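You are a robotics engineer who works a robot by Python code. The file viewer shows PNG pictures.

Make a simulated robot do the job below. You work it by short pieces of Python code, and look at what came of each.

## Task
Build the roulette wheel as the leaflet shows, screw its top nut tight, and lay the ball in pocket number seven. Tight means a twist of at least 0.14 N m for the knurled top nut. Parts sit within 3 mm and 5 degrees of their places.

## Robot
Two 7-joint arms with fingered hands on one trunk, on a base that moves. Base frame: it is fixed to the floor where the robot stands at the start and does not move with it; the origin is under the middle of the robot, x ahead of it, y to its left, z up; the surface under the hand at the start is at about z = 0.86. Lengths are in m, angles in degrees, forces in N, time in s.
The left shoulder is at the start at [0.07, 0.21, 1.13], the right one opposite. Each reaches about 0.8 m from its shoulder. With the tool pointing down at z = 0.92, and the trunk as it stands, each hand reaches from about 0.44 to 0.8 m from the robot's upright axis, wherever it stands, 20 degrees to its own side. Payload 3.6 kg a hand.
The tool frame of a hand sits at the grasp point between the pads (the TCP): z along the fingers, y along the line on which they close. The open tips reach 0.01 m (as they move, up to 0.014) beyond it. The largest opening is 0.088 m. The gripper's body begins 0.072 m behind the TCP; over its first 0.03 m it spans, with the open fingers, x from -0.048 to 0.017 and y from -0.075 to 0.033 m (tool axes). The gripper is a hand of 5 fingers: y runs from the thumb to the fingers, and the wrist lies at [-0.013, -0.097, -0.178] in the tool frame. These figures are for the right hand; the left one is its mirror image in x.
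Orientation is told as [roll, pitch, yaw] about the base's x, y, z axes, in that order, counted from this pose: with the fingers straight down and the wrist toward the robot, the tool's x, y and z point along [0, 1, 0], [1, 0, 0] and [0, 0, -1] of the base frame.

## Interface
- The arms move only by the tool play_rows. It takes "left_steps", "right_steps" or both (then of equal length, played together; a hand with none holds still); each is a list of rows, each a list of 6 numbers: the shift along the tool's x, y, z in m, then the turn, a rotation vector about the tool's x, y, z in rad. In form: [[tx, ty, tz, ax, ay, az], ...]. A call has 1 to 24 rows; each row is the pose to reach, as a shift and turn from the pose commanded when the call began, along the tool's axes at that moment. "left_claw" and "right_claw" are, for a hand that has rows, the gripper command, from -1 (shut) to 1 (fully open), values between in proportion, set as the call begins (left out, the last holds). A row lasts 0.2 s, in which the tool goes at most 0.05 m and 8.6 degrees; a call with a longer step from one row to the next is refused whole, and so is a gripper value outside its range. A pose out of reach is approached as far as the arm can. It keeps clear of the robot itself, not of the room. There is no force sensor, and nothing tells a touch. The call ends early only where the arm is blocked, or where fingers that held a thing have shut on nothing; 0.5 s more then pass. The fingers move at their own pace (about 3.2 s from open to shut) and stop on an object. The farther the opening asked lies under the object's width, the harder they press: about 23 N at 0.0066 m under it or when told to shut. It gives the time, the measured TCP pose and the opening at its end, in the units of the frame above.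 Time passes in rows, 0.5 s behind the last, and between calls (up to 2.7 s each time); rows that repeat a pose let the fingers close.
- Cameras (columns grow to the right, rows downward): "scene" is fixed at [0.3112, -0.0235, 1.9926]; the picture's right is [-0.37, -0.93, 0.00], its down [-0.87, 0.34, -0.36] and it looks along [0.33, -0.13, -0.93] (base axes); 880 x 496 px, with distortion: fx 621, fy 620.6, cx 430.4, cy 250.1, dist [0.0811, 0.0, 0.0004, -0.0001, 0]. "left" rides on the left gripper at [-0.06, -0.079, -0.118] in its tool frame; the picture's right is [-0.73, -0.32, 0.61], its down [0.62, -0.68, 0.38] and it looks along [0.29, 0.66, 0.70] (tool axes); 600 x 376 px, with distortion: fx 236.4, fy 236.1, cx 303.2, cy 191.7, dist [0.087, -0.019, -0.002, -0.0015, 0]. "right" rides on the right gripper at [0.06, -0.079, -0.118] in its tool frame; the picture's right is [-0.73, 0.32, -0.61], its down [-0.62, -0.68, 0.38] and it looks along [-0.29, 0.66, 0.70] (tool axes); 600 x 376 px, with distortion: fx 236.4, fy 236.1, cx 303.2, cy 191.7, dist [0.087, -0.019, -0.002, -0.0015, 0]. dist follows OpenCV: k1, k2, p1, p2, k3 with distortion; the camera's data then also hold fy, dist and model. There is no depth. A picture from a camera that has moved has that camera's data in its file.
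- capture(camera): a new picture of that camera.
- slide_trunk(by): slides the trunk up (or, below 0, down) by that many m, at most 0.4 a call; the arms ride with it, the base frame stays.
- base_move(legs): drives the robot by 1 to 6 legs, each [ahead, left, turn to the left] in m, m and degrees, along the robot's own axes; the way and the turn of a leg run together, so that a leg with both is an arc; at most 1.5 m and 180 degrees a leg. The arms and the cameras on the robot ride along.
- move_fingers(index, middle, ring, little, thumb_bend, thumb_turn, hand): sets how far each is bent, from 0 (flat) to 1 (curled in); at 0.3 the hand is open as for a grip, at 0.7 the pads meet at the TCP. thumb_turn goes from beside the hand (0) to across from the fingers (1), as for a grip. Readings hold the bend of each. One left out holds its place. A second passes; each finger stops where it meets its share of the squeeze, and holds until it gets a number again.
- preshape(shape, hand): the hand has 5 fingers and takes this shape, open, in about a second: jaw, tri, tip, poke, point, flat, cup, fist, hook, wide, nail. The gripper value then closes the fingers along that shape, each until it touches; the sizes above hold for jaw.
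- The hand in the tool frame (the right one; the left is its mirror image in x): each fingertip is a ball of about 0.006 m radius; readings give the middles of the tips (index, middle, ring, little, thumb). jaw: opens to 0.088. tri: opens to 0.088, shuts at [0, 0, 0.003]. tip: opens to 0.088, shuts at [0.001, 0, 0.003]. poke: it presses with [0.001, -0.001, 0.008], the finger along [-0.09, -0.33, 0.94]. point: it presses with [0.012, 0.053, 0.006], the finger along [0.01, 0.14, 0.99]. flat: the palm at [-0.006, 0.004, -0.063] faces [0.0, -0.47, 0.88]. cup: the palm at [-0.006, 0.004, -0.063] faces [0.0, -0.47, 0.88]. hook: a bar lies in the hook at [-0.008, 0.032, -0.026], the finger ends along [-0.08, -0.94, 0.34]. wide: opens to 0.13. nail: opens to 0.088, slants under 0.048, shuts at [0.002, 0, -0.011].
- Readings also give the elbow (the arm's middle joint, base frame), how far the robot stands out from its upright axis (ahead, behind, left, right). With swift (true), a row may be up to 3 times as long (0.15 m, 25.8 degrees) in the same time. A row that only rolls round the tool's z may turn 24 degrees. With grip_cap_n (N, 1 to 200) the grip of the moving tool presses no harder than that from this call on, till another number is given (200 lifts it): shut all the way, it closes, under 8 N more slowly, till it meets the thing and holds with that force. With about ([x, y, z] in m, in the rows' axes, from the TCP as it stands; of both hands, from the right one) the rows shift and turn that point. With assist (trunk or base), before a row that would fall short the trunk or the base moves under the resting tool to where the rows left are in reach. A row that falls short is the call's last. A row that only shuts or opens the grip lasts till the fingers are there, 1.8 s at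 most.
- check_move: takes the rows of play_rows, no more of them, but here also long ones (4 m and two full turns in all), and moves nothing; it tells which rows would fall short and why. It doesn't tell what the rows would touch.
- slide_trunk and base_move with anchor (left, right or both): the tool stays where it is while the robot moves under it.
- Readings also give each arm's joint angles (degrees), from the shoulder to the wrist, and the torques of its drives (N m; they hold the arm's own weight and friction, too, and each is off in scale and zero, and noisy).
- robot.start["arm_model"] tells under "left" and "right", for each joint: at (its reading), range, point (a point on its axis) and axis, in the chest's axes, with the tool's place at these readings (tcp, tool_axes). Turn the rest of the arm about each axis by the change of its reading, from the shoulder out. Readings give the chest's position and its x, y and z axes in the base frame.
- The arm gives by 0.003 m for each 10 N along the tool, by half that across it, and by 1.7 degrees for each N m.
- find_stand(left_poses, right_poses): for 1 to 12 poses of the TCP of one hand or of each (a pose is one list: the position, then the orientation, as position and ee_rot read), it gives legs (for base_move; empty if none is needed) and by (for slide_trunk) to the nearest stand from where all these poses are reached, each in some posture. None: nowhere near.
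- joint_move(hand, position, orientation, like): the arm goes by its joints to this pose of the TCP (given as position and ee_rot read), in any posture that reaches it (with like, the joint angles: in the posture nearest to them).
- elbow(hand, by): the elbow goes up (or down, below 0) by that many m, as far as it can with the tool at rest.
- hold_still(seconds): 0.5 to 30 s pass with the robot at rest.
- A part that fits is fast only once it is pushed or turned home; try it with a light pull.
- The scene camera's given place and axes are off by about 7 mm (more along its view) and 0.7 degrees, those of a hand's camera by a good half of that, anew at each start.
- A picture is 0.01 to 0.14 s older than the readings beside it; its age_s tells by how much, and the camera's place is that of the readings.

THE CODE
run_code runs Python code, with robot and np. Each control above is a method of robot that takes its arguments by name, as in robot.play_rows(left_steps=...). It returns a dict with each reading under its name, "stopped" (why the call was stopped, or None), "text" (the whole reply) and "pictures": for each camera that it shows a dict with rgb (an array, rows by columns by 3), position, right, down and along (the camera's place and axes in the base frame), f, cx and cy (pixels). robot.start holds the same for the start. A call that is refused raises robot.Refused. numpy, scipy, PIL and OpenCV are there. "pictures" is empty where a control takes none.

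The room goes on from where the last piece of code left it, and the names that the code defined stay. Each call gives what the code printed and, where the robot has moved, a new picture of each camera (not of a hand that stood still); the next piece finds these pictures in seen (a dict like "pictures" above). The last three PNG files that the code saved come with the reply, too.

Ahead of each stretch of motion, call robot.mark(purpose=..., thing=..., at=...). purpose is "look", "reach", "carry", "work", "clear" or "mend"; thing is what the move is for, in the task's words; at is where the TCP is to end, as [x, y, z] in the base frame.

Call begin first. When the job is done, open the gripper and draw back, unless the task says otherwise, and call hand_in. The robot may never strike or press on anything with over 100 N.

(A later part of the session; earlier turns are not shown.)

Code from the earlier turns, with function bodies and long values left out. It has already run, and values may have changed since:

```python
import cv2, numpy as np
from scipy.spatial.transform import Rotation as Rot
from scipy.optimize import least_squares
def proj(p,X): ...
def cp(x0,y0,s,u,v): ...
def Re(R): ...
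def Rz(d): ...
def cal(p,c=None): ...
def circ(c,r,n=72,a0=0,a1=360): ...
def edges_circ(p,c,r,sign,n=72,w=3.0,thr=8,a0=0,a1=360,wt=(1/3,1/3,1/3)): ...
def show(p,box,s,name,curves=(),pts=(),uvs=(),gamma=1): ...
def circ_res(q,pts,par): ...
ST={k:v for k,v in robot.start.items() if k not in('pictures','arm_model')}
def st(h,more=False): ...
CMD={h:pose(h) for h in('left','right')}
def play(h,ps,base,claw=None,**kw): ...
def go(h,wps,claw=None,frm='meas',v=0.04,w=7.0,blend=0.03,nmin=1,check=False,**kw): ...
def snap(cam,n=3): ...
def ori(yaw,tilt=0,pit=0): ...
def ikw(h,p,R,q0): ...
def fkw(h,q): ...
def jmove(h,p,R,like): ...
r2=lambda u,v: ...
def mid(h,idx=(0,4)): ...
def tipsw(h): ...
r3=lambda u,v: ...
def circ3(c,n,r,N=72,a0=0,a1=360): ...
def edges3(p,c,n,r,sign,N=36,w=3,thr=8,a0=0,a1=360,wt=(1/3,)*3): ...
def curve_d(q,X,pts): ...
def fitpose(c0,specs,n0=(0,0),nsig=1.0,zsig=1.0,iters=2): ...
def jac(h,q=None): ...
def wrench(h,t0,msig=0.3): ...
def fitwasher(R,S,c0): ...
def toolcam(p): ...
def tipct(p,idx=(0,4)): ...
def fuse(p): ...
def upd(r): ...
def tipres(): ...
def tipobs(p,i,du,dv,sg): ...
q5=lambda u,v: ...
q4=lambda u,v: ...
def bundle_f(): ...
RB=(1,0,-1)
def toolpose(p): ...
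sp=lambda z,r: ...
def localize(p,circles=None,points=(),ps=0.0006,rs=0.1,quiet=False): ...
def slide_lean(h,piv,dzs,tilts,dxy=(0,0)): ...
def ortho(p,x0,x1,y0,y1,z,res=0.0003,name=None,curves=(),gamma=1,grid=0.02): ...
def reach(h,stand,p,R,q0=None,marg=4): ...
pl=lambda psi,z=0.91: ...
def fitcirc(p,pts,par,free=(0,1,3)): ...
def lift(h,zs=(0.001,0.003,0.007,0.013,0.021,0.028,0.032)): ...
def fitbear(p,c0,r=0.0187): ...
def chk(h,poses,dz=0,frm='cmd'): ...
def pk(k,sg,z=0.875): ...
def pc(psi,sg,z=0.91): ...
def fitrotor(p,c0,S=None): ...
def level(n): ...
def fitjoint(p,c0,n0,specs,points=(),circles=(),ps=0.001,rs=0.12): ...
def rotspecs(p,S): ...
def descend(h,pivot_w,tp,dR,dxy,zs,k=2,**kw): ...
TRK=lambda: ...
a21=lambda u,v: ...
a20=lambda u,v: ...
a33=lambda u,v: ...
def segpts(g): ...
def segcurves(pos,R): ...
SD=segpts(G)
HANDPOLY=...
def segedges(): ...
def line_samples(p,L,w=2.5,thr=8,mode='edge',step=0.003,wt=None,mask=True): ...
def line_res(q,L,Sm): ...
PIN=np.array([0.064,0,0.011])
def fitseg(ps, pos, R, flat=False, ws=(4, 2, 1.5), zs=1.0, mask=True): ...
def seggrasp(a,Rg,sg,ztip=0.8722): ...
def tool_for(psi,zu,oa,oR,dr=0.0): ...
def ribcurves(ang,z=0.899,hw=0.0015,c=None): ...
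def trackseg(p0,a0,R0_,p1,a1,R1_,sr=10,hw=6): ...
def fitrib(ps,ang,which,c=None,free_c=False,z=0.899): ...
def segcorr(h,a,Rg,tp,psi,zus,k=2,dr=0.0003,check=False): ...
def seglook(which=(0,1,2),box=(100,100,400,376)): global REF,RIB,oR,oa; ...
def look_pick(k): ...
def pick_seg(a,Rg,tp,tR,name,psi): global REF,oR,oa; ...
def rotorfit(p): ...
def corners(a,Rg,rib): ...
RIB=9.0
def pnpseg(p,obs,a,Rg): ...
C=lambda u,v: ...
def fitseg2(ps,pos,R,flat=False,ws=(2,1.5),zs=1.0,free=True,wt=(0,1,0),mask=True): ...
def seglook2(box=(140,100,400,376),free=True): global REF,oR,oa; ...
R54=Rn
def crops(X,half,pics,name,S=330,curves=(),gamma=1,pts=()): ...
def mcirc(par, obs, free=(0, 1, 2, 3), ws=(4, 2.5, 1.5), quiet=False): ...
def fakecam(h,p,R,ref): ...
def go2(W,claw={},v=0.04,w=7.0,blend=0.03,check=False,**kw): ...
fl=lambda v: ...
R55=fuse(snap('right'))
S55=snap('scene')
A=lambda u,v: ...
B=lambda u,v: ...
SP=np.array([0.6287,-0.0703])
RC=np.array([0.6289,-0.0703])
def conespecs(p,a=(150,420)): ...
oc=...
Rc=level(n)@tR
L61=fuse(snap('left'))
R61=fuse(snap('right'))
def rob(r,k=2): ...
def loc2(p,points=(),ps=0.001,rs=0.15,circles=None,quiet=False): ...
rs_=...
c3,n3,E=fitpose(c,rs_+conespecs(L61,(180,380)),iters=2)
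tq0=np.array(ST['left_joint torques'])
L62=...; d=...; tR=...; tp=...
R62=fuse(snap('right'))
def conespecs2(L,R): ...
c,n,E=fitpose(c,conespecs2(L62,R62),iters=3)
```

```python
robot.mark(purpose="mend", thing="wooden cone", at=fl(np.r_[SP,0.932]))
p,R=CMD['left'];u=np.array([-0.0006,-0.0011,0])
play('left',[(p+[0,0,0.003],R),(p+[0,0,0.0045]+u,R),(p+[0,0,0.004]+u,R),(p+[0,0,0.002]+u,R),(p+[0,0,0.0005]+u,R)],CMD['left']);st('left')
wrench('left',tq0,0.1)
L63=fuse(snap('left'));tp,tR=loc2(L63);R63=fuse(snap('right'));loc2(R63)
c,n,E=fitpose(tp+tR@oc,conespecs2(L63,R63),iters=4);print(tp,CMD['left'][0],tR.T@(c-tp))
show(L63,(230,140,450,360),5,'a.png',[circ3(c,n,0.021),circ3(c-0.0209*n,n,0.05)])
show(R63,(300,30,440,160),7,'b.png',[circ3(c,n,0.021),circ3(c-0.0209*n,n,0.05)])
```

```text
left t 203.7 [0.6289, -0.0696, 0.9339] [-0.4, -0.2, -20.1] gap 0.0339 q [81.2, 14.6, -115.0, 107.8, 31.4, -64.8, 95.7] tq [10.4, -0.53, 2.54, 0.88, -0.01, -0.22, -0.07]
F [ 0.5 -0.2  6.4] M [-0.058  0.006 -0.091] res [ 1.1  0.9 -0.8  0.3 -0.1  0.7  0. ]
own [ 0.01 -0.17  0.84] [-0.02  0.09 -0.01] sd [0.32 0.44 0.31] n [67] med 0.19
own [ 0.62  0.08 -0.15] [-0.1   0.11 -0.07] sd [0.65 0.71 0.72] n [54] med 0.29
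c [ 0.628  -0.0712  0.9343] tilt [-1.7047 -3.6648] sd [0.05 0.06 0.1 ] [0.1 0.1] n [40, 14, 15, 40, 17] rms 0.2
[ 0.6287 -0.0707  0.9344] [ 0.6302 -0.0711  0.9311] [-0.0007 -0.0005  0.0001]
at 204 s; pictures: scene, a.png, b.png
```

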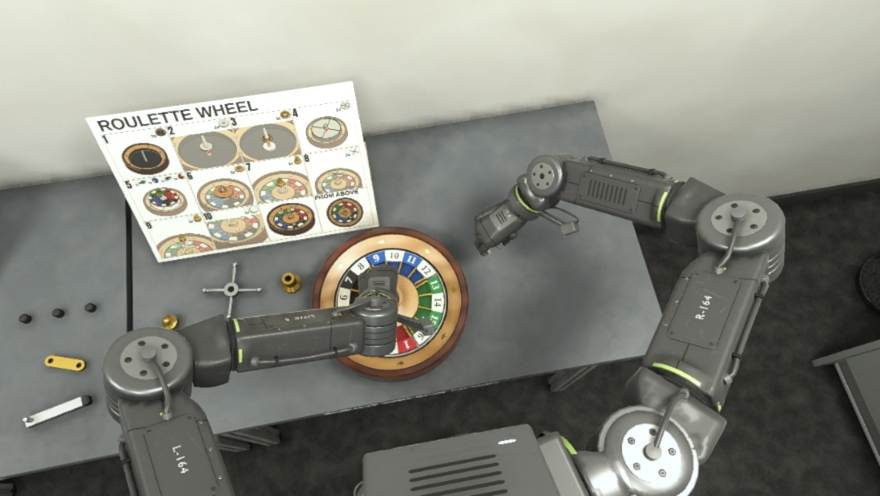

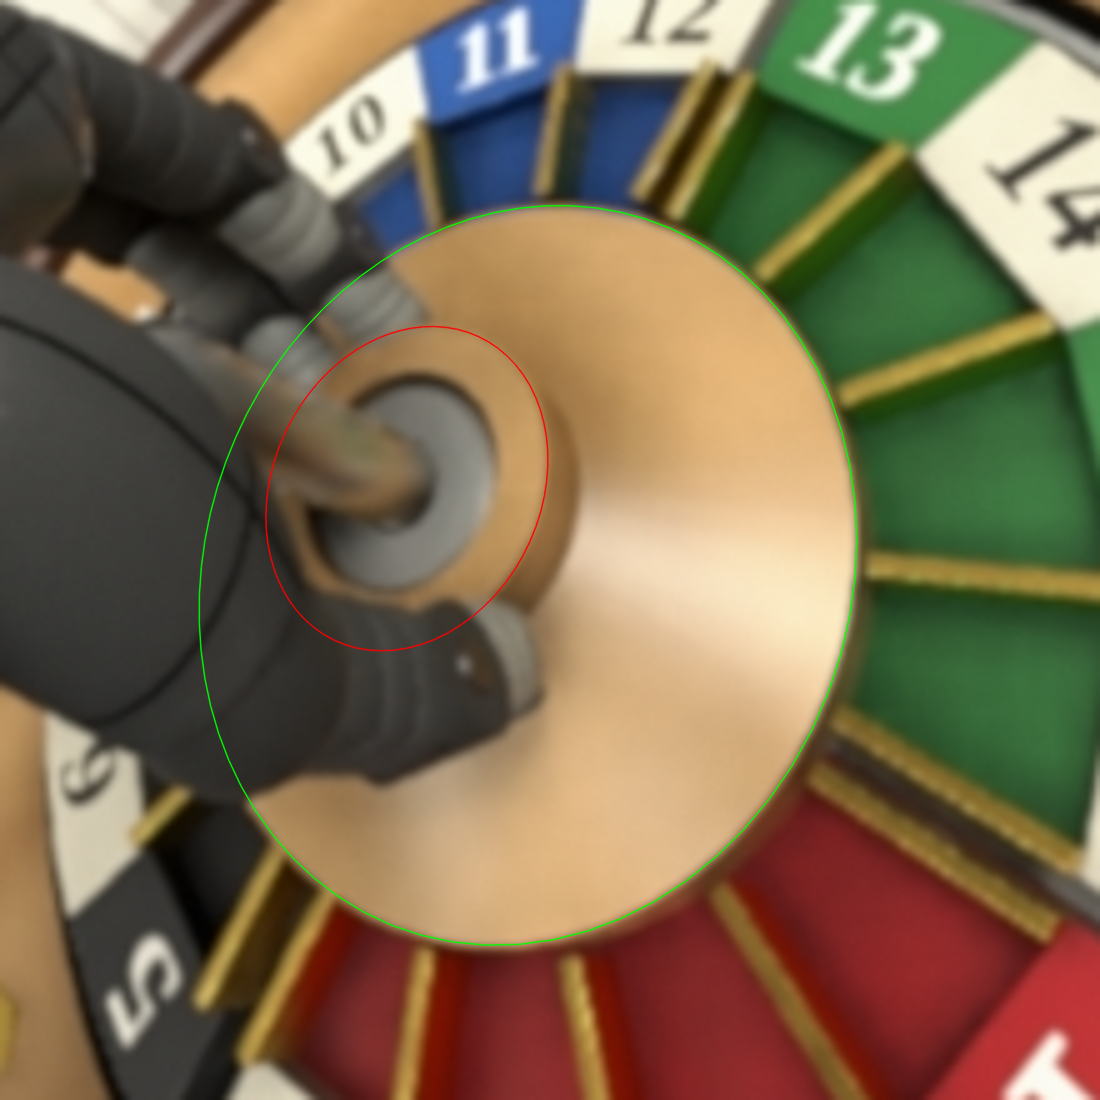

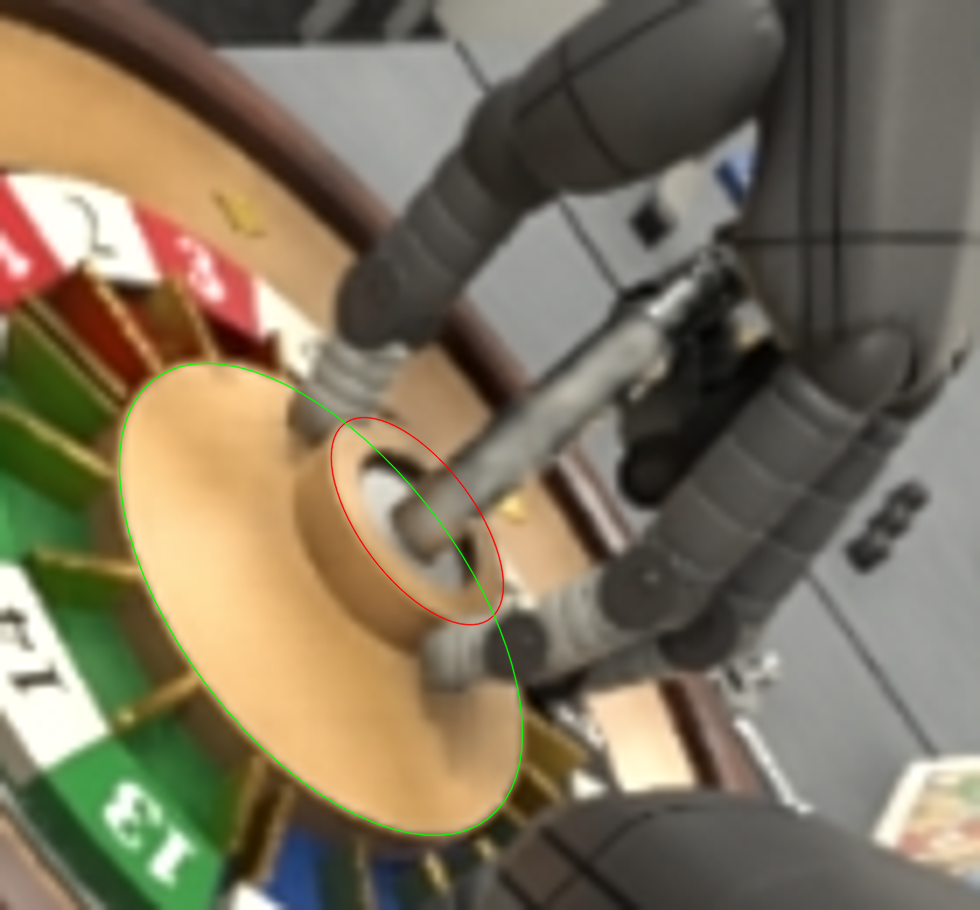

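```python
rv=Rot.from_matrix(level(n)).as_rotvec()
descend('left',c,tp,Rot.from_rotvec(rv*0.7).as_matrix(),(0.0002,0.0003),(-0.003,-0.006,-0.008),k=3)
wrench('left',tq0,0.1)
L64=fuse(snap('left'));tp,tR=loc2(L64);R64=fuse(snap('right'));loc2(R64)
c,n,E=fitpose(tp+tR@oc,conespecs2(L64,R64),iters=4);print(tp,CMD['left'][0],tR.T@(c-tp),'bottom',c-0.0287*n)
show(L64,(230,140,450,360),5,'a.png',[circ3(c,n,0.021),circ3(c-0.0209*n,n,0.05)])
show(R64,(300,30,440,160),7,'b.png',[circ3(c,n,0.021),circ3(c-0.0209*n,n,0.05)])
for d in (135,45,-45,-135): fitseg2([L61],np.r_[RC,0.8953],Rz(RIB+d),flat=True,zs=1e-5,ws=(2,1.5),free=False,wt=(0.5,0.5,-0.5))
```

```text
left t 204.7 [0.6283, -0.0701, 0.9409] [-3.3, 0.2, -20.0] gap 0.034 q [81.3, 16.8, -113.8, 109.1, 32.0, -62.6, 95.7] tq [12.08, -1.26, 5.07, 2.27, -0.44, 0.19, -0.03]
F [ 2.6  0.4 -0.8] M [-0.003  0.022 -0.021] res [ 2.5 -0.8 -1.5 -0.1  0.3  0.4  0.3]
own [0.2  0.24 0.92] [0.05 0.07 0.01] sd [0.35 0.47 0.3 ] n [64] med 0.2
own [ 0.06  0.4  -0.18] [-0.14  0.17  0.  ] sd [0.65 0.69 0.72] n [57] med 0.21
c [ 0.6286 -0.0697  0.94  ] tilt [0.6426 1.5702] sd [0.05 0.06 0.12] [0.1 0.2] n [40, 14, 16, 39, 17] rms 0.27
[ 0.6286 -0.0697  0.9408] [ 0.6304 -0.0708  0.939 ] [ 0.     -0.      0.0007] bottom [ 0.6283 -0.0705  0.9113]
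apex2 [ 0.6277 -0.0709  0.8953] pin [ 0.576  -0.033   0.9063] rpy [ -0.     0.   143.75] n [14] [38] med 0.13
apex2 [ 0.629  -0.0691  0.8953] pin [ 0.6679 -0.0183  0.9063] rpy [-0.    0.   52.56] n [19] [1] med 0.11
apex2 [ 0.6302 -0.0718  0.8953] pin [ 0.6823 -0.1091  0.9063] rpy [ -0.     0.   -35.62] n [37] [11] med 0.15
apex2 [ 0.6288 -0.0702  0.8953] pin [ 0.5917 -0.1224  0.9063] rpy [   0.      0.   -125.41] n [74] [40] med 0.2
at 205 s; pictures: scene, left, a.png, b.png
```

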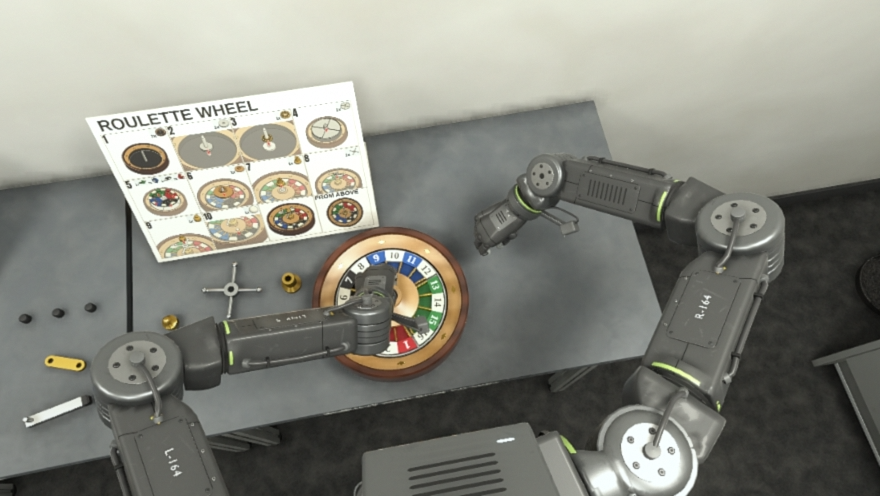

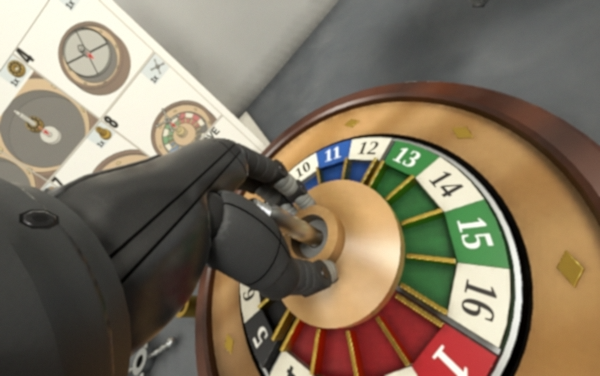

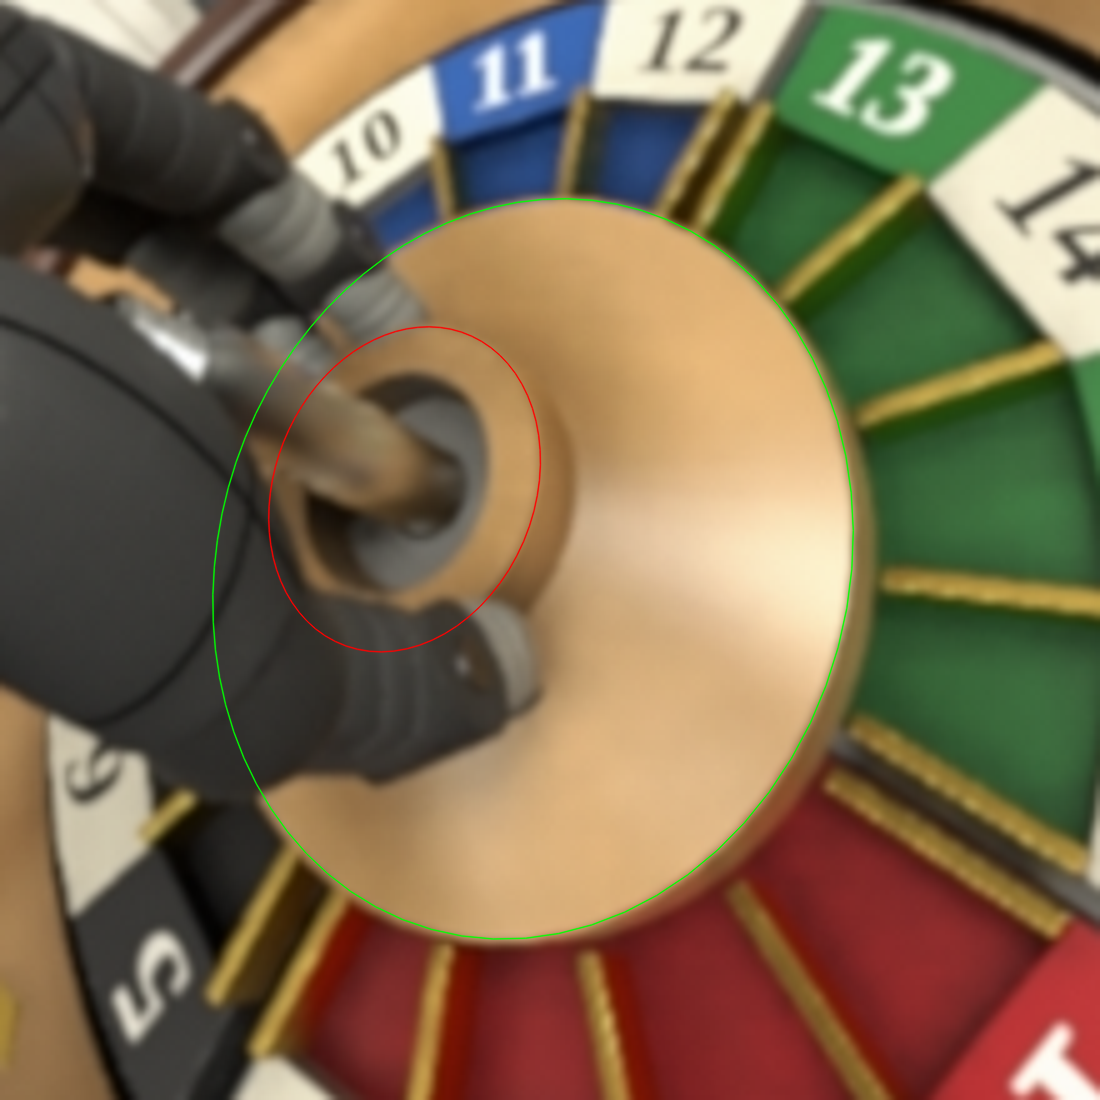

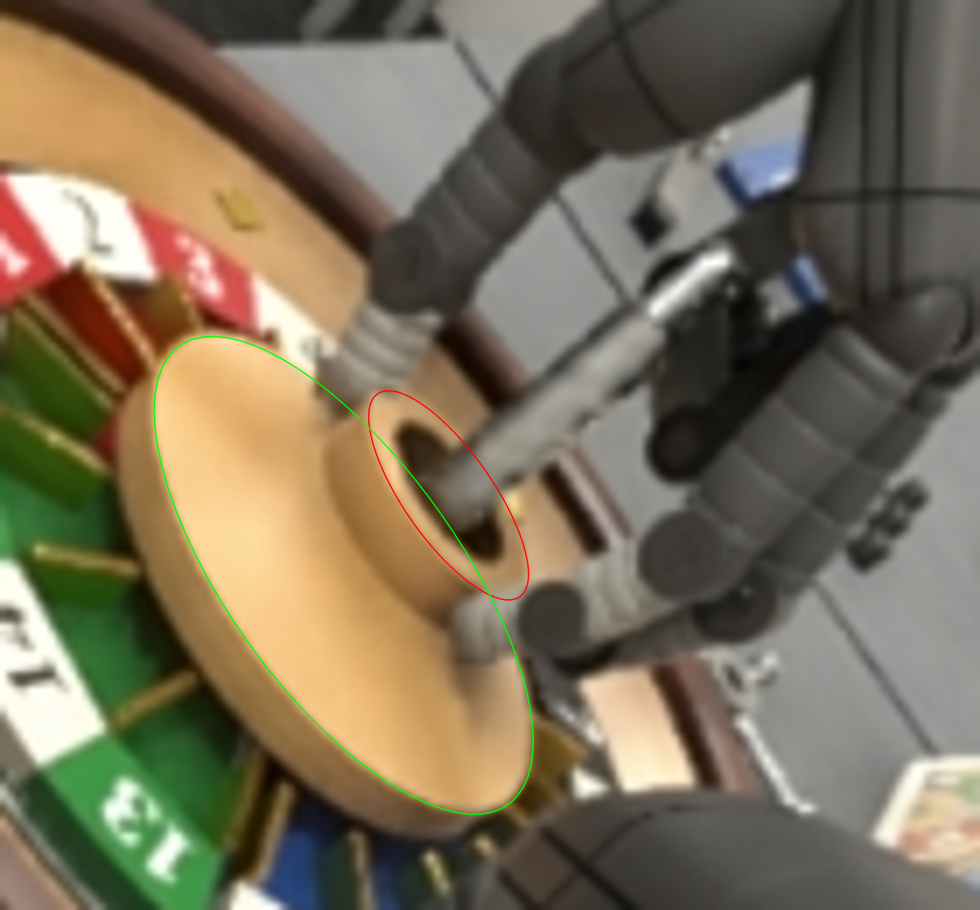

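```python
p,R=CMD['left'];u=np.array([-0.0003,-0.0008,0])
play('left',[(p+u,R),(p+u-[0,0,0.001],R),(p+u-[0,0,0.0025],R),(p+0.5*u-[0,0,0.0038],R),(p+0.4*u-[0,0,0.0055],R),(p+0.4*u-[0,0,0.0075],R)],CMD['left']);st('left')
wrench('left',tq0,0.1)
L65=fuse(snap('left'));tp,tR=loc2(L65);R65=fuse(snap('right'));loc2(R65)
c,n,E=fitpose(tp+tR@oc,conespecs2(L65,R65),iters=4);print(tp,CMD['left'][0],tR.T@(c-tp),'bottom',c-0.0287*n)
show(L65,(230,140,450,360),5,'a.png',[circ3(c,n,0.021),circ3(c-0.0209*n,n,0.05)])
show(R65,(300,30,440,160),7,'b.png',[circ3(c,n,0.021),circ3(c-0.0209*n,n,0.05)])
```

```text
left t 206.2 [0.629, -0.0716, 0.9337] [-3.3, 0.0, -20.1] gap 0.034 q [80.4, 16.5, -114.0, 108.1, 31.1, -62.2, 95.7] tq [10.5, -0.57, 2.64, 1.49, 0.01, -0.09, -0.05]
F [ 1.8 -0.5  5.2] M [ 0.024  0.017 -0.055] res [ 0.7 -0.2 -0.3 -0.2  0.2  0.2 -0.2]
own [-0.29  0.06  1.13] [0.   0.11 0.  ] sd [0.33 0.45 0.31] n [67] med 0.1
own [ 0.62 -0.38 -0.15] [-0.03  0.03 -0.08] sd [0.65 0.68 0.72] n [57] med 0.29
c [ 0.628  -0.0715  0.9353] tilt [-0.5763 -2.6344] sd [0.04 0.06 0.1 ] [0.1 0.2] n [40, 13, 16, 40, 17] rms 0.2
[ 0.6286 -0.0712  0.9349] [ 0.6303 -0.0711  0.9315] [-0.0005 -0.0005 -0.0004] bottom [ 0.6283 -0.0702  0.9067]
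at 206 s; pictures: scene, left, a.png, b.png
```

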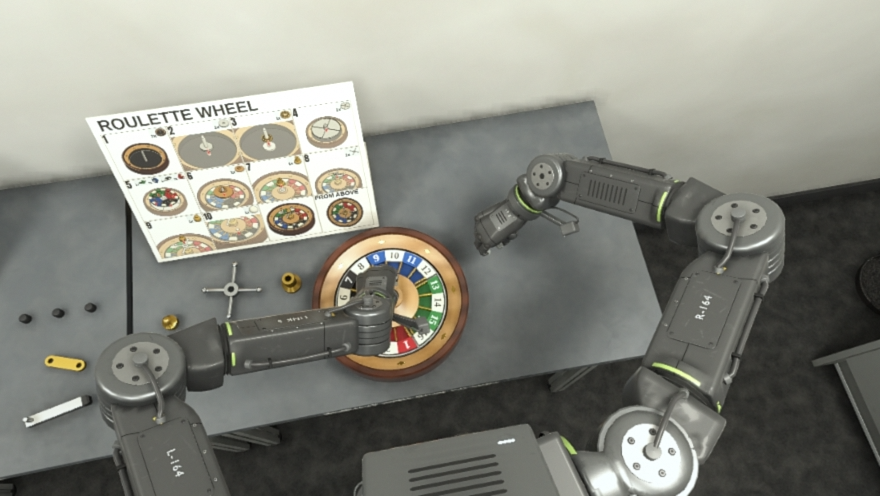

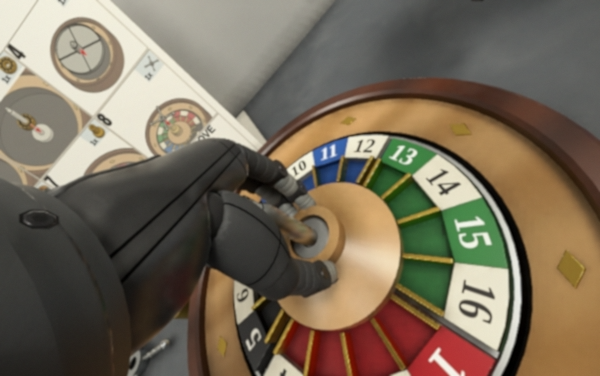

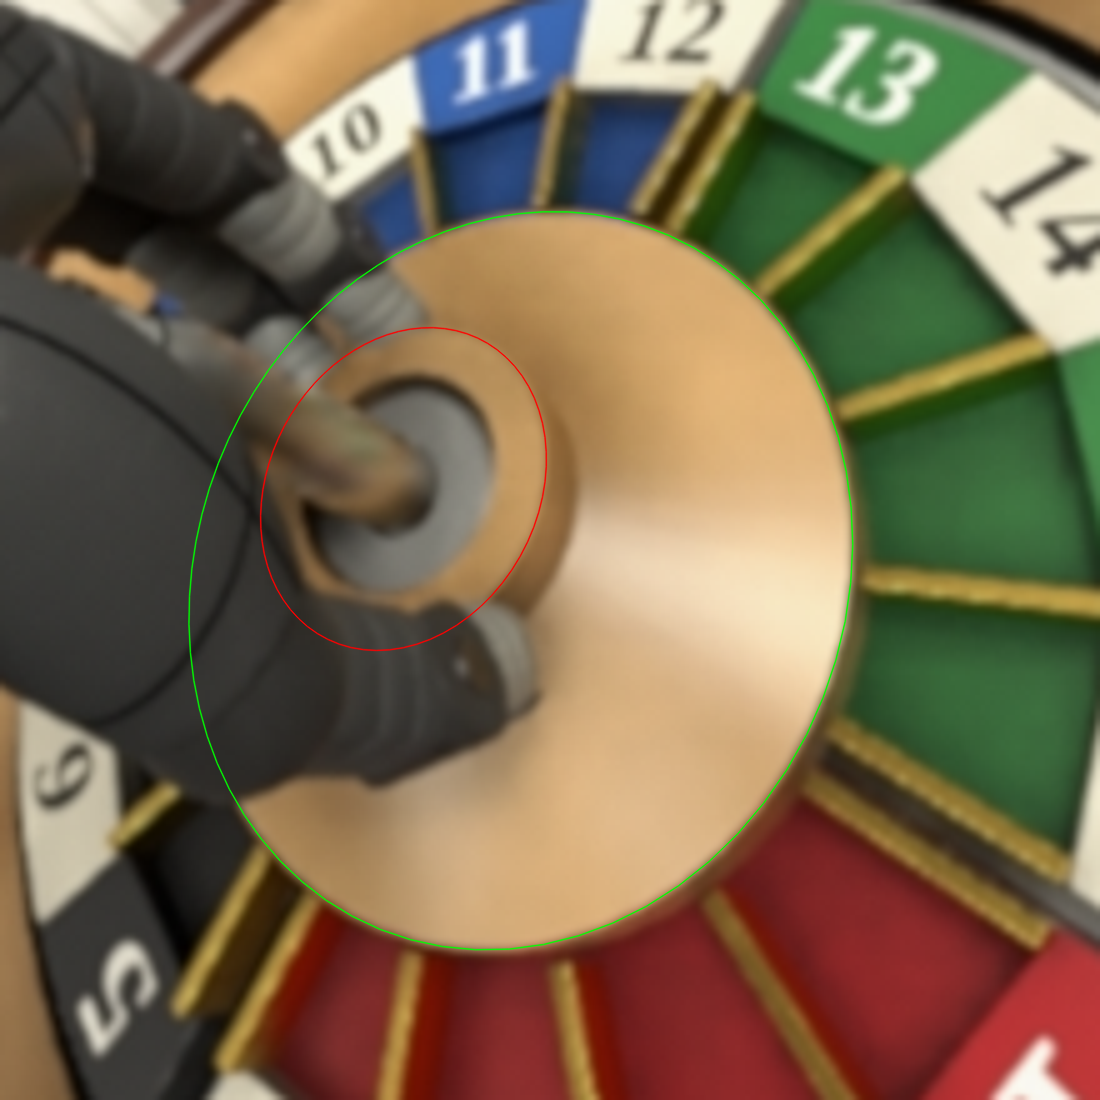

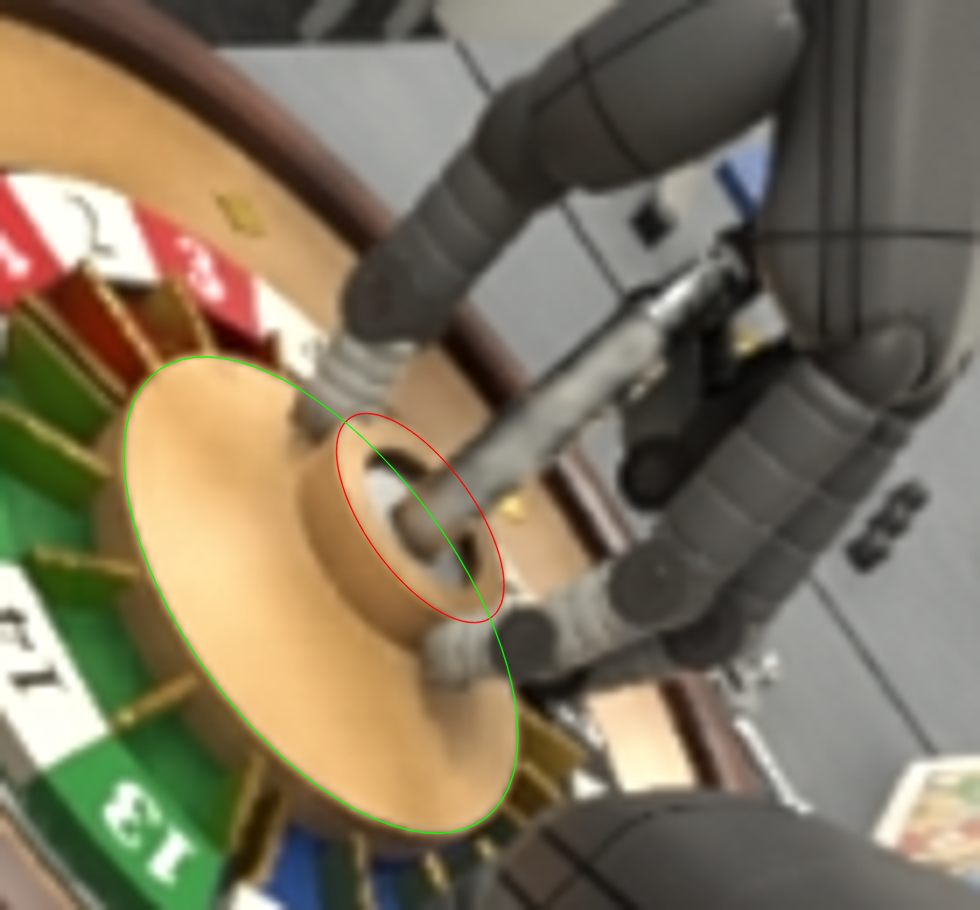

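```python
LHP=HANDPOLY.copy();LHP[...,0]=612-LHP[...,0]
bs=segcurves(np.r_[RC,0.8952],Rz(RIB+45));rs2=segcurves(np.r_[RC,0.8952],Rz(RIB+135))
show(L64,(225,270,335,376),10,'a.png',bs+rs2,gamma=0.7)
loc2(R55,points=[(np.r_[SP,0.9918],cp(340,50,12,772,216))])
show(R55,(330,85,400,160),14,'b.png',bs+rs2,gamma=0.7)
show(S55,(330,250,410,345),12,'c.png',bs+rs2+[circ(np.r_[RC,0.9093],0.05)])
```

```text
own [0.7  0.19 0.22] [-0.26  0.14 -0.08] sd [0.63 0.44 0.57] n [72] med 0.31
at 206 s; pictures: a.png, b.png, c.png
```

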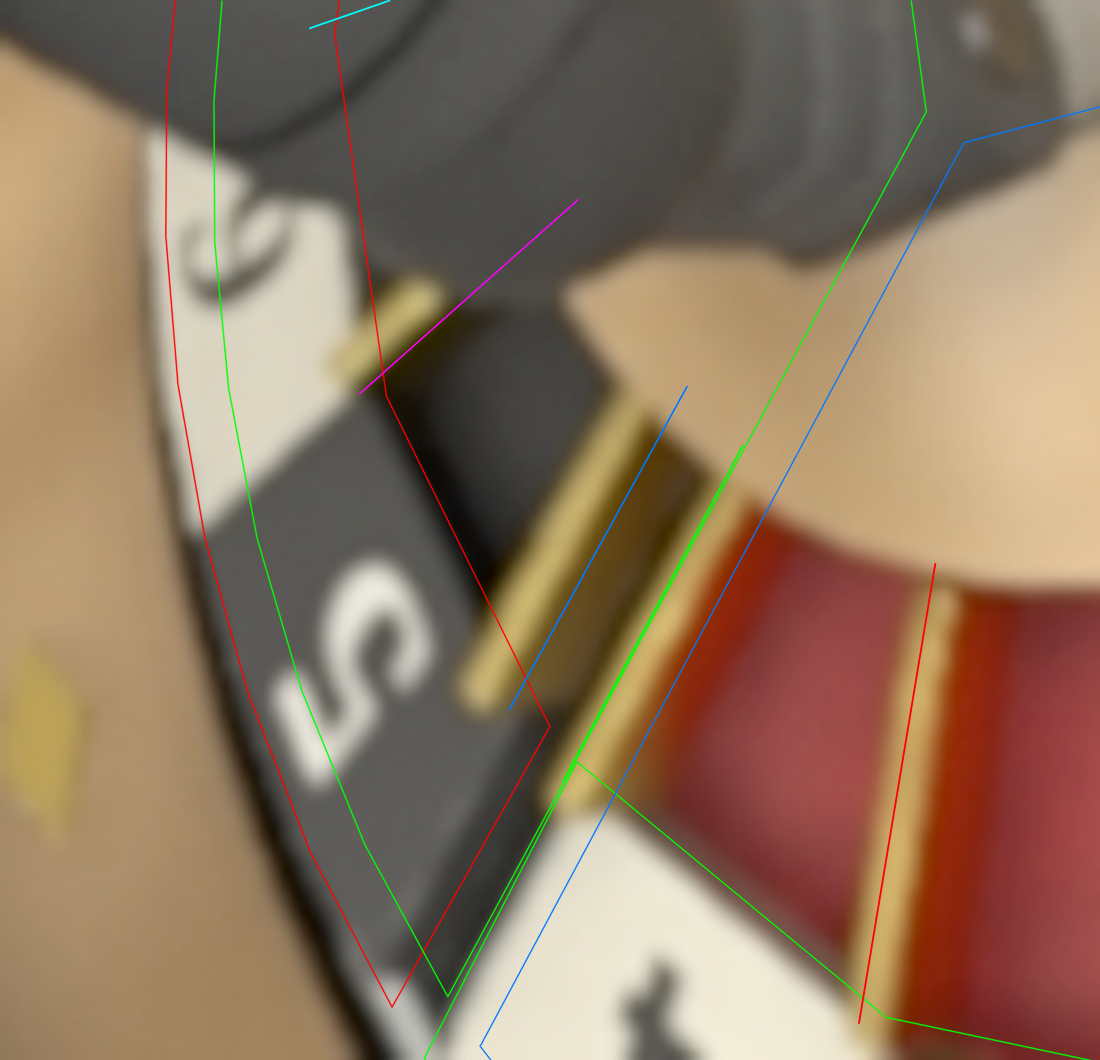

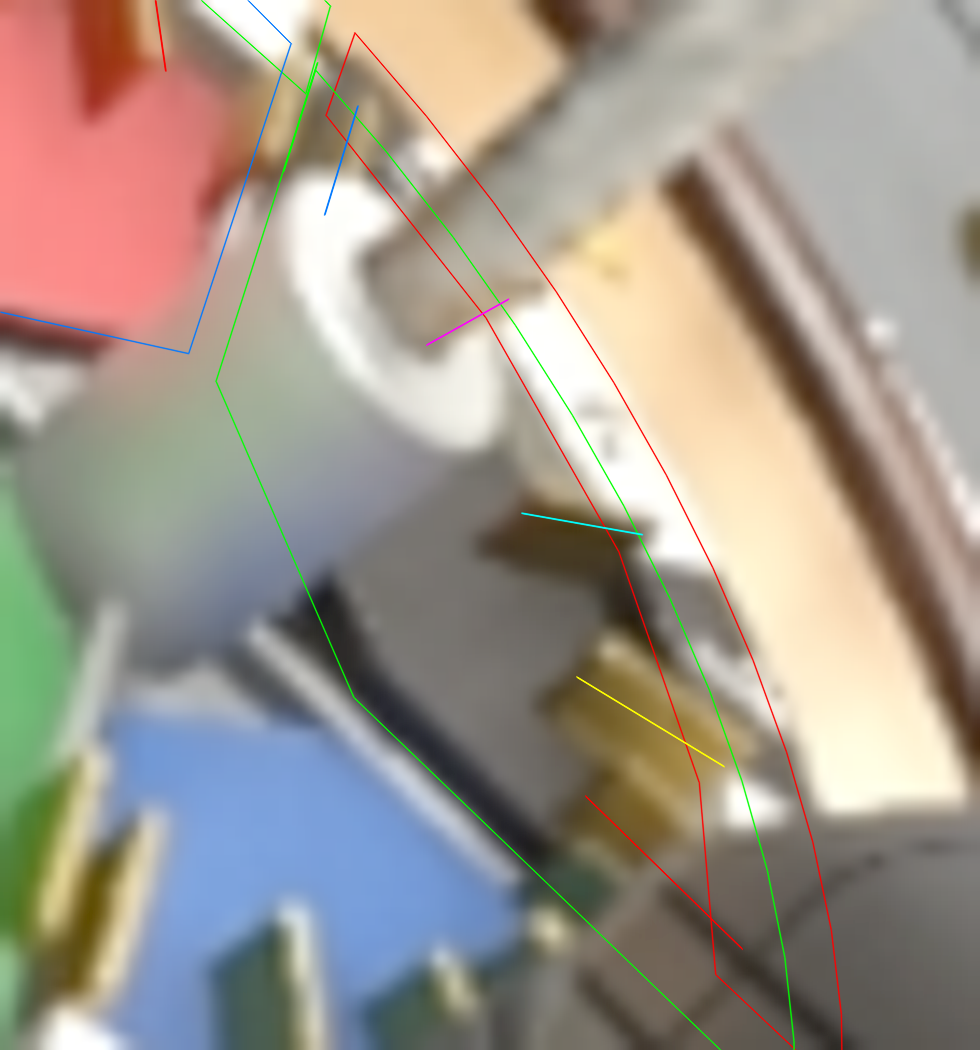

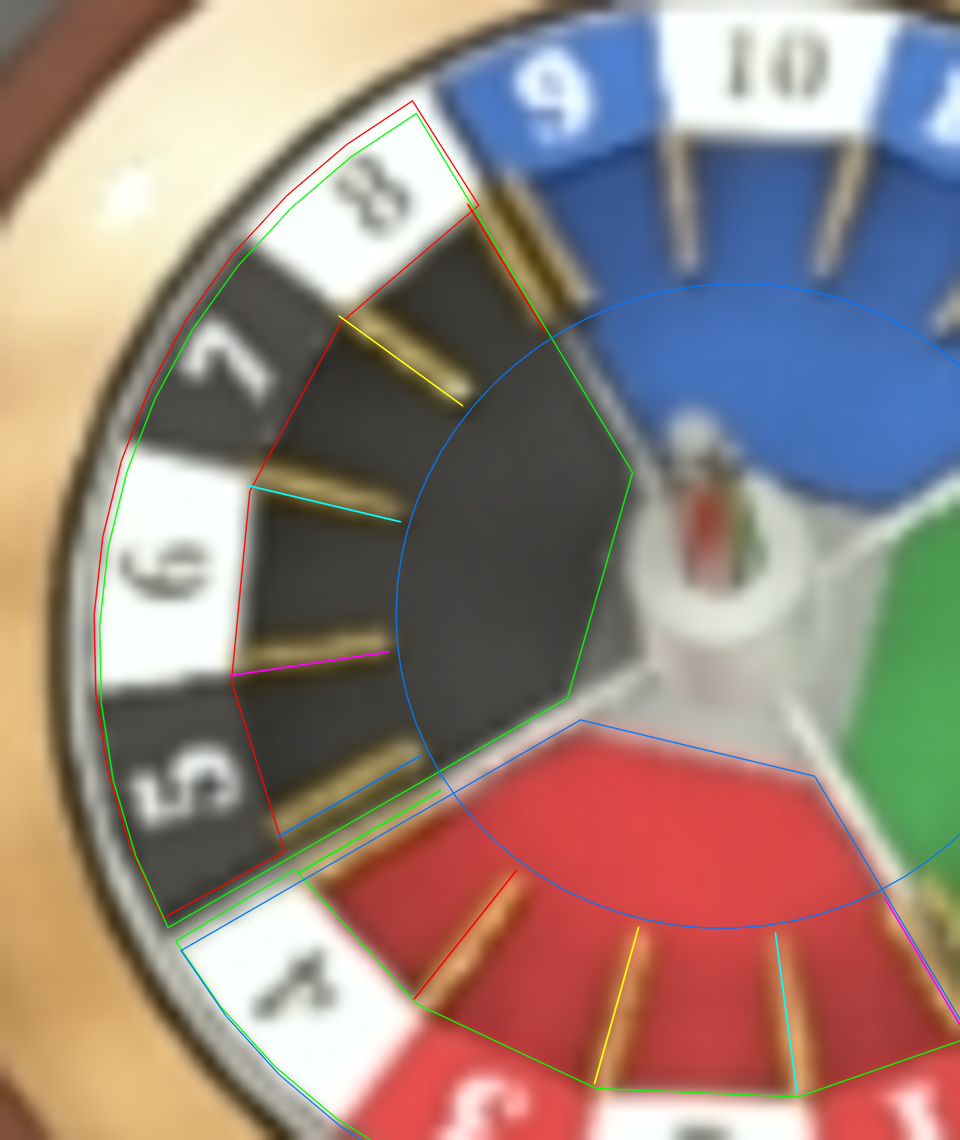

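```python
def pnpm(OO,a,Rg):
    c0=a+Rg@PIN
    def TT(x):
        Rn=Rot.from_rotvec(x[3:]).as_matrix()@Rg;return c0+x[:3]-Rn@PIN,Rn
    D=[(cal(p),np.array([SD[k] for k in o]),np.array(list(o.values()))) for p,o in OO]
    def f(x):
        a_,R_=TT(x);return np.concatenate([(proj(q,X@R_.T+a_)-U).ravel() for q,X,U in D])
    s=least_squares(f,np.zeros(6),x_scale=[.001]*3+[.02]*3,loss='soft_l1',f_scale=0.5);a_,R_=TT(s.x)
    print('pnp',a_,a_+R_@PIN,np.round(Rot.from_matrix(R_).as_euler('xyz',degrees=True),2),'rms',np.round(np.sqrt((s.fun**2).mean()),2));return a_,R_
A=lambda u,v:cp(225,270,10,u,v);B=lambda u,v:cp(330,85,14,u,v);C=lambda u,v:cp(330,250,12,u,v)
oL=dict(fo0=A(476,702),fo1=A(337,370),o1=A(195,535),o0=A(378,968))
oR_=dict(fi3=B(605,645),fo3=B(750,745),fi2=B(530,490),fo2=B(655,522),c4=B(385,672))
oS=dict(fi0=C(417,747),fo0=C(272,828),fi1=C(386,640),fo1=C(235,660),fi2=C(398,507),fo2=C(250,470),fi3=C(468,392),fo3=C(350,305),fi4=C(552,320),fo4=C(480,195))
for OO in ([(R55,oR_),(S55,oS)],[(L64,oL),(R55,oR_),(S55,oS)]):
    ak,Rk_=pnpm(OO,np.r_[RC,0.8953],Rz(RIB+45));corners(ak,Rk_,RIB)
bs=segcurves(ak,Rk_)
show(L64,(225,270,335,376),10,'a.png',bs,gamma=0.7)
show(R55,(330,85,400,160),14,'b.png',bs,gamma=0.7)
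show(R54,(290,150,345,205),16,'c.png',bs[:1]+segcurves(np.r_[RC,0.8952],Rz(RIB+45))[:1],gamma=0.7)
```

```text
pnp [ 0.6278 -0.071   0.9003] [ 0.6667 -0.0198  0.9095] [-1.57  1.58 52.55] rms 0.4
c0 [ 1.5 27.1  4.2] 27.1 | c4 [26.6  0.7  5.2] 26.6 | o0 [ 3.2 94.8  1.6] 94.8 | o1 [37.3 86.8  1.9] 94.5 | o2 [68.  65.2  2.7] 94.2 | o3 [88.1 33.5  3.9] 94.2 | o4 [94.3 -0.9  5.2] 94.3 | 
pnp [ 0.6279 -0.071   0.9004] [ 0.6669 -0.0198  0.9095] [-1.94  1.71 52.36] rms 0.52
c0 [ 1.7 27.1  4.2] 27.1 | c4 [26.6  0.7  5.4] 26.6 | o0 [ 3.6 94.8  1.1] 94.8 | o1 [37.6 86.7  1.5] 94.5 | o2 [68.3 65.   2.6] 94.3 | o3 [88.2 33.2  4. ] 94.3 | o4 [94.4 -1.2  5.6] 94.4 |
at 206 s; pictures: a.png, b.png, c.png
```

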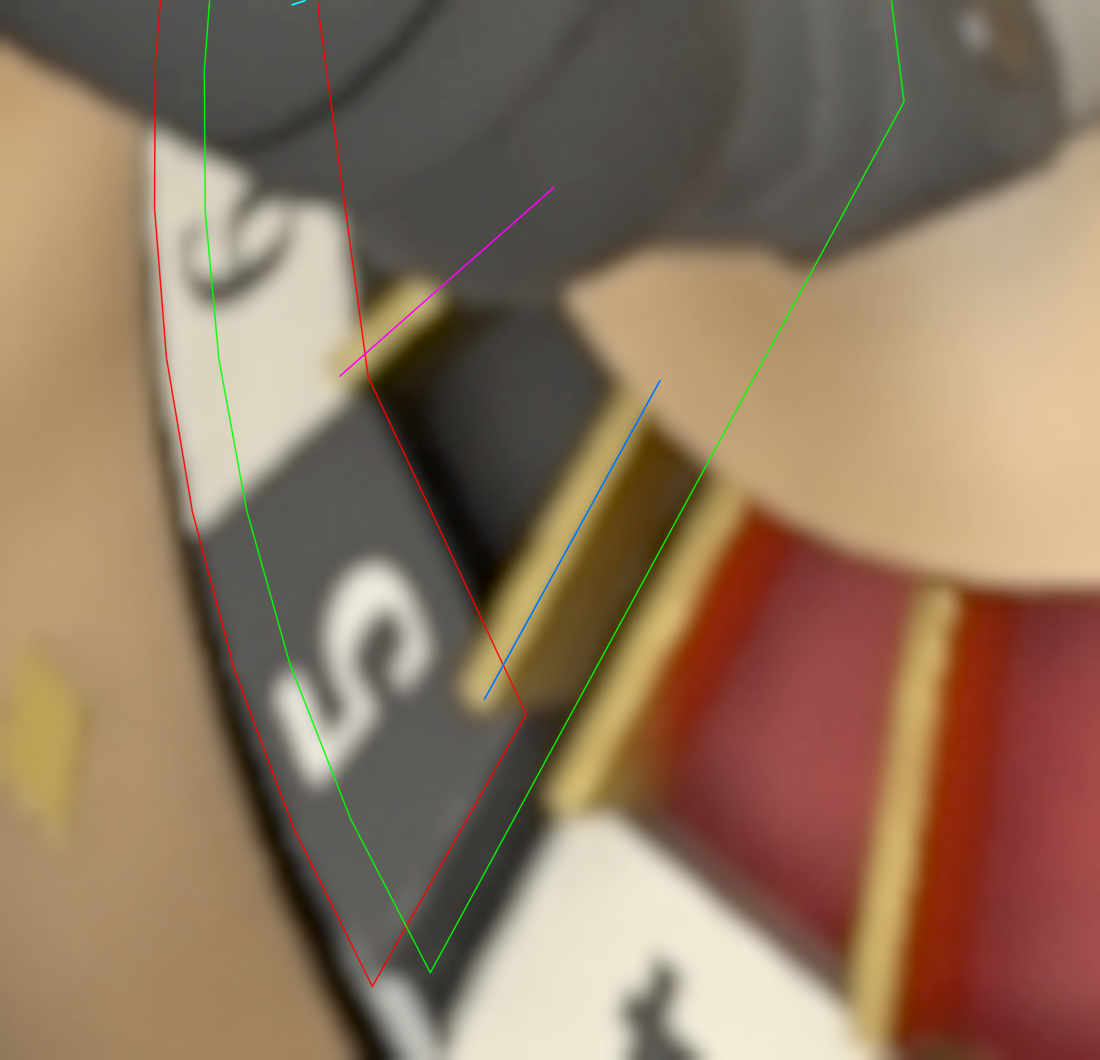

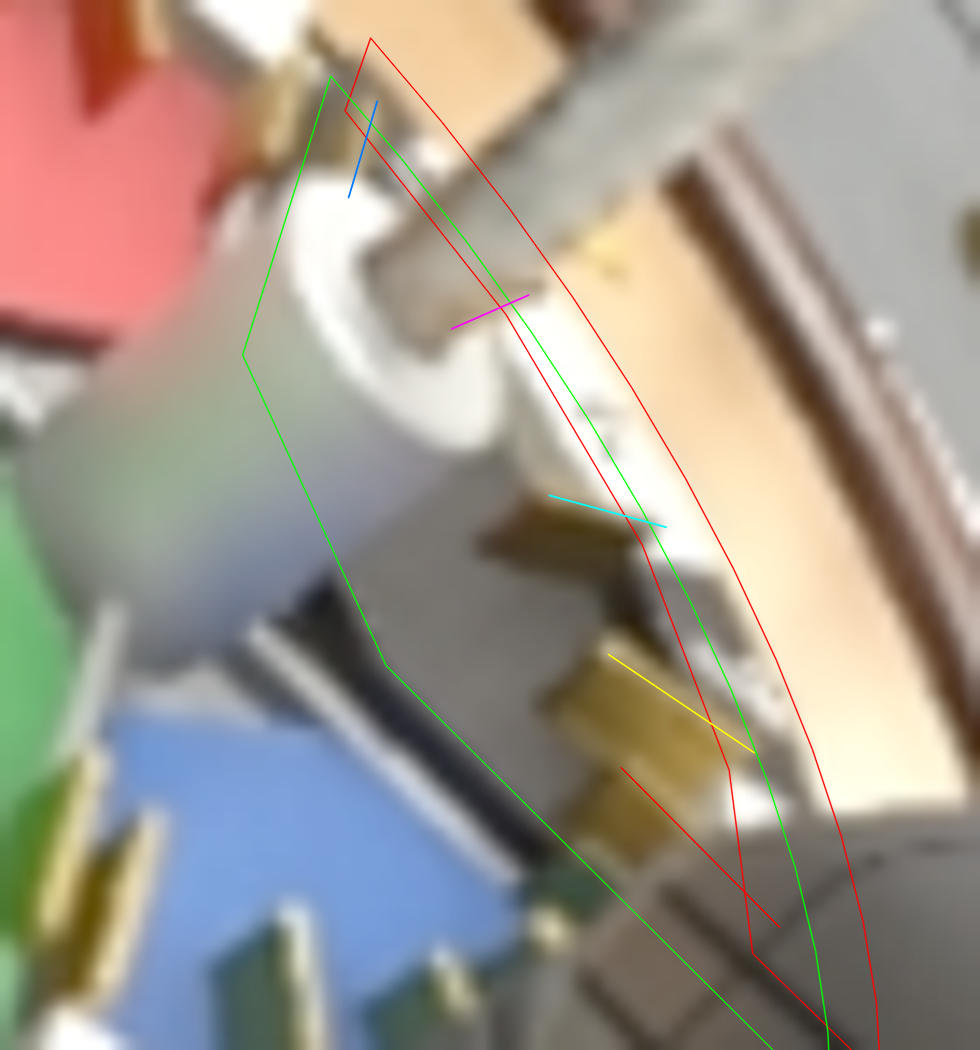

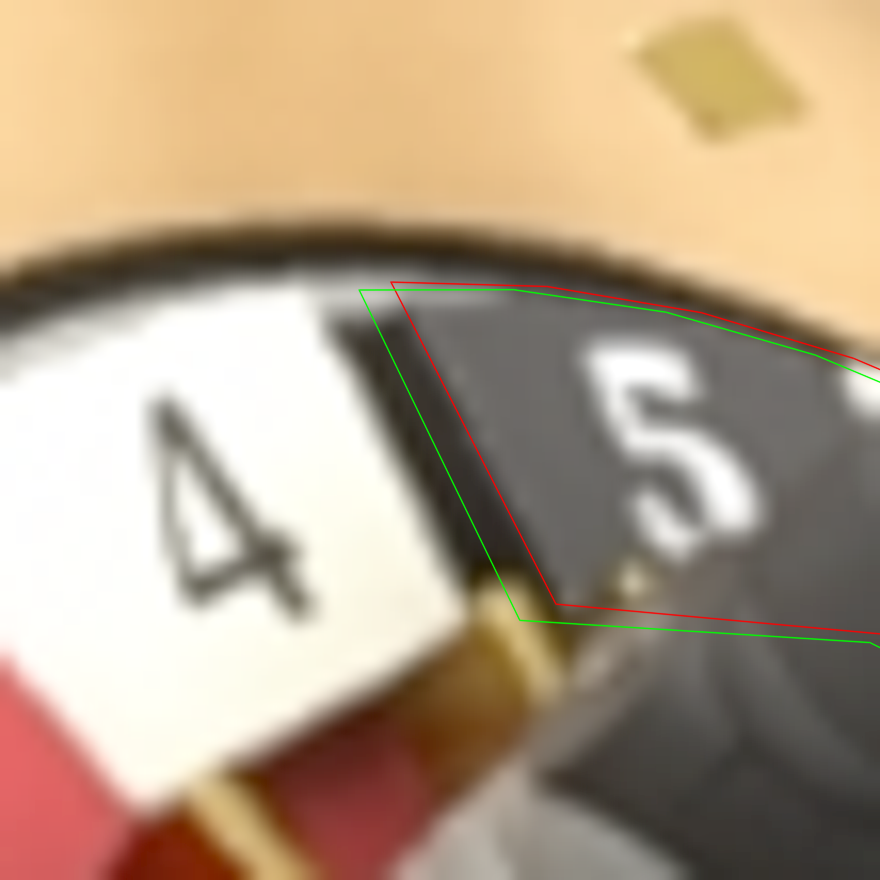

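```python
p,R=CMD['left'];p0=np.array([0.6303,-0.0707,0.0])
LASIDE=(np.array([0.555,0.13,1.04]),Rz(-15)@Rc)
wl=[(p0+[0,0,0.975],Rc),(p0+[0,0,1.045],Rc),LASIDE]
chk('left',wl)
pin=ak+Rk_@PIN;Rb=ori(136.5);tb=pin+[0,0,0.0005]-Rb@[0.0007,-0.0006,0.0038];print(tb)
wr=[(np.array([0.67,-0.22,1.0]),ori(103)),(np.array([0.69,-0.10,1.02]),ori(122)),(np.r_[tb[:2]+[0.004,0.004],1.0],Rb),(tb+[0,0,0.014],Rb)]
robot.mark(purpose="mend", thing="wooden cone", at=fl(LASIDE[0]))
go('left',[(p0+[0,0,0.94],Rc),(p0+[0,0,0.966],Rc)],frm='cmd',v=0.008,w=1.5,blend=0)
go('left',wl[1:],frm='cmd',v=0.028,blend=0.02)
go('right',wr,frm='cmd',v=0.03,blend=0.025,check=True);chk('right',wr+[(tb-[0,0,0.006],ori(141))])
```

```text
every row is in reach
[ 0.6669 -0.0189  0.9138]
left t 208.0 [0.6299, -0.0701, 0.9662] [-0.4, 0.0, -20.1] gap 0.0344 q [84.7, 15.6, -112.7, 110.8, 35.8, -66.6, 94.1] tq [13.45, -0.47, 5.17, 1.09, -0.59, -0.06, -0.07]
left t 211.5 [0.5554, 0.1326, 1.0397] [-0.8, 0.1, -35.0] gap 0.0344 q [102.9, 66.7, -123.0, 144.0, 43.5, -48.9, 59.0] tq [8.02, -2.79, 3.9, 1.12, -0.44, 0.28, -0.04]
15 rows; every row is in reach
right fingertips at the last pose, as now bent (base frame): [[0.659, -0.011, 0.924], [0.675, -0.015, 0.966], [0.687, -0.007, 0.974], [0.694, -0.002, 0.979], [0.678, -0.027, 0.925]]
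   every row is in reach
at 212 s; pictures: scene, left
```

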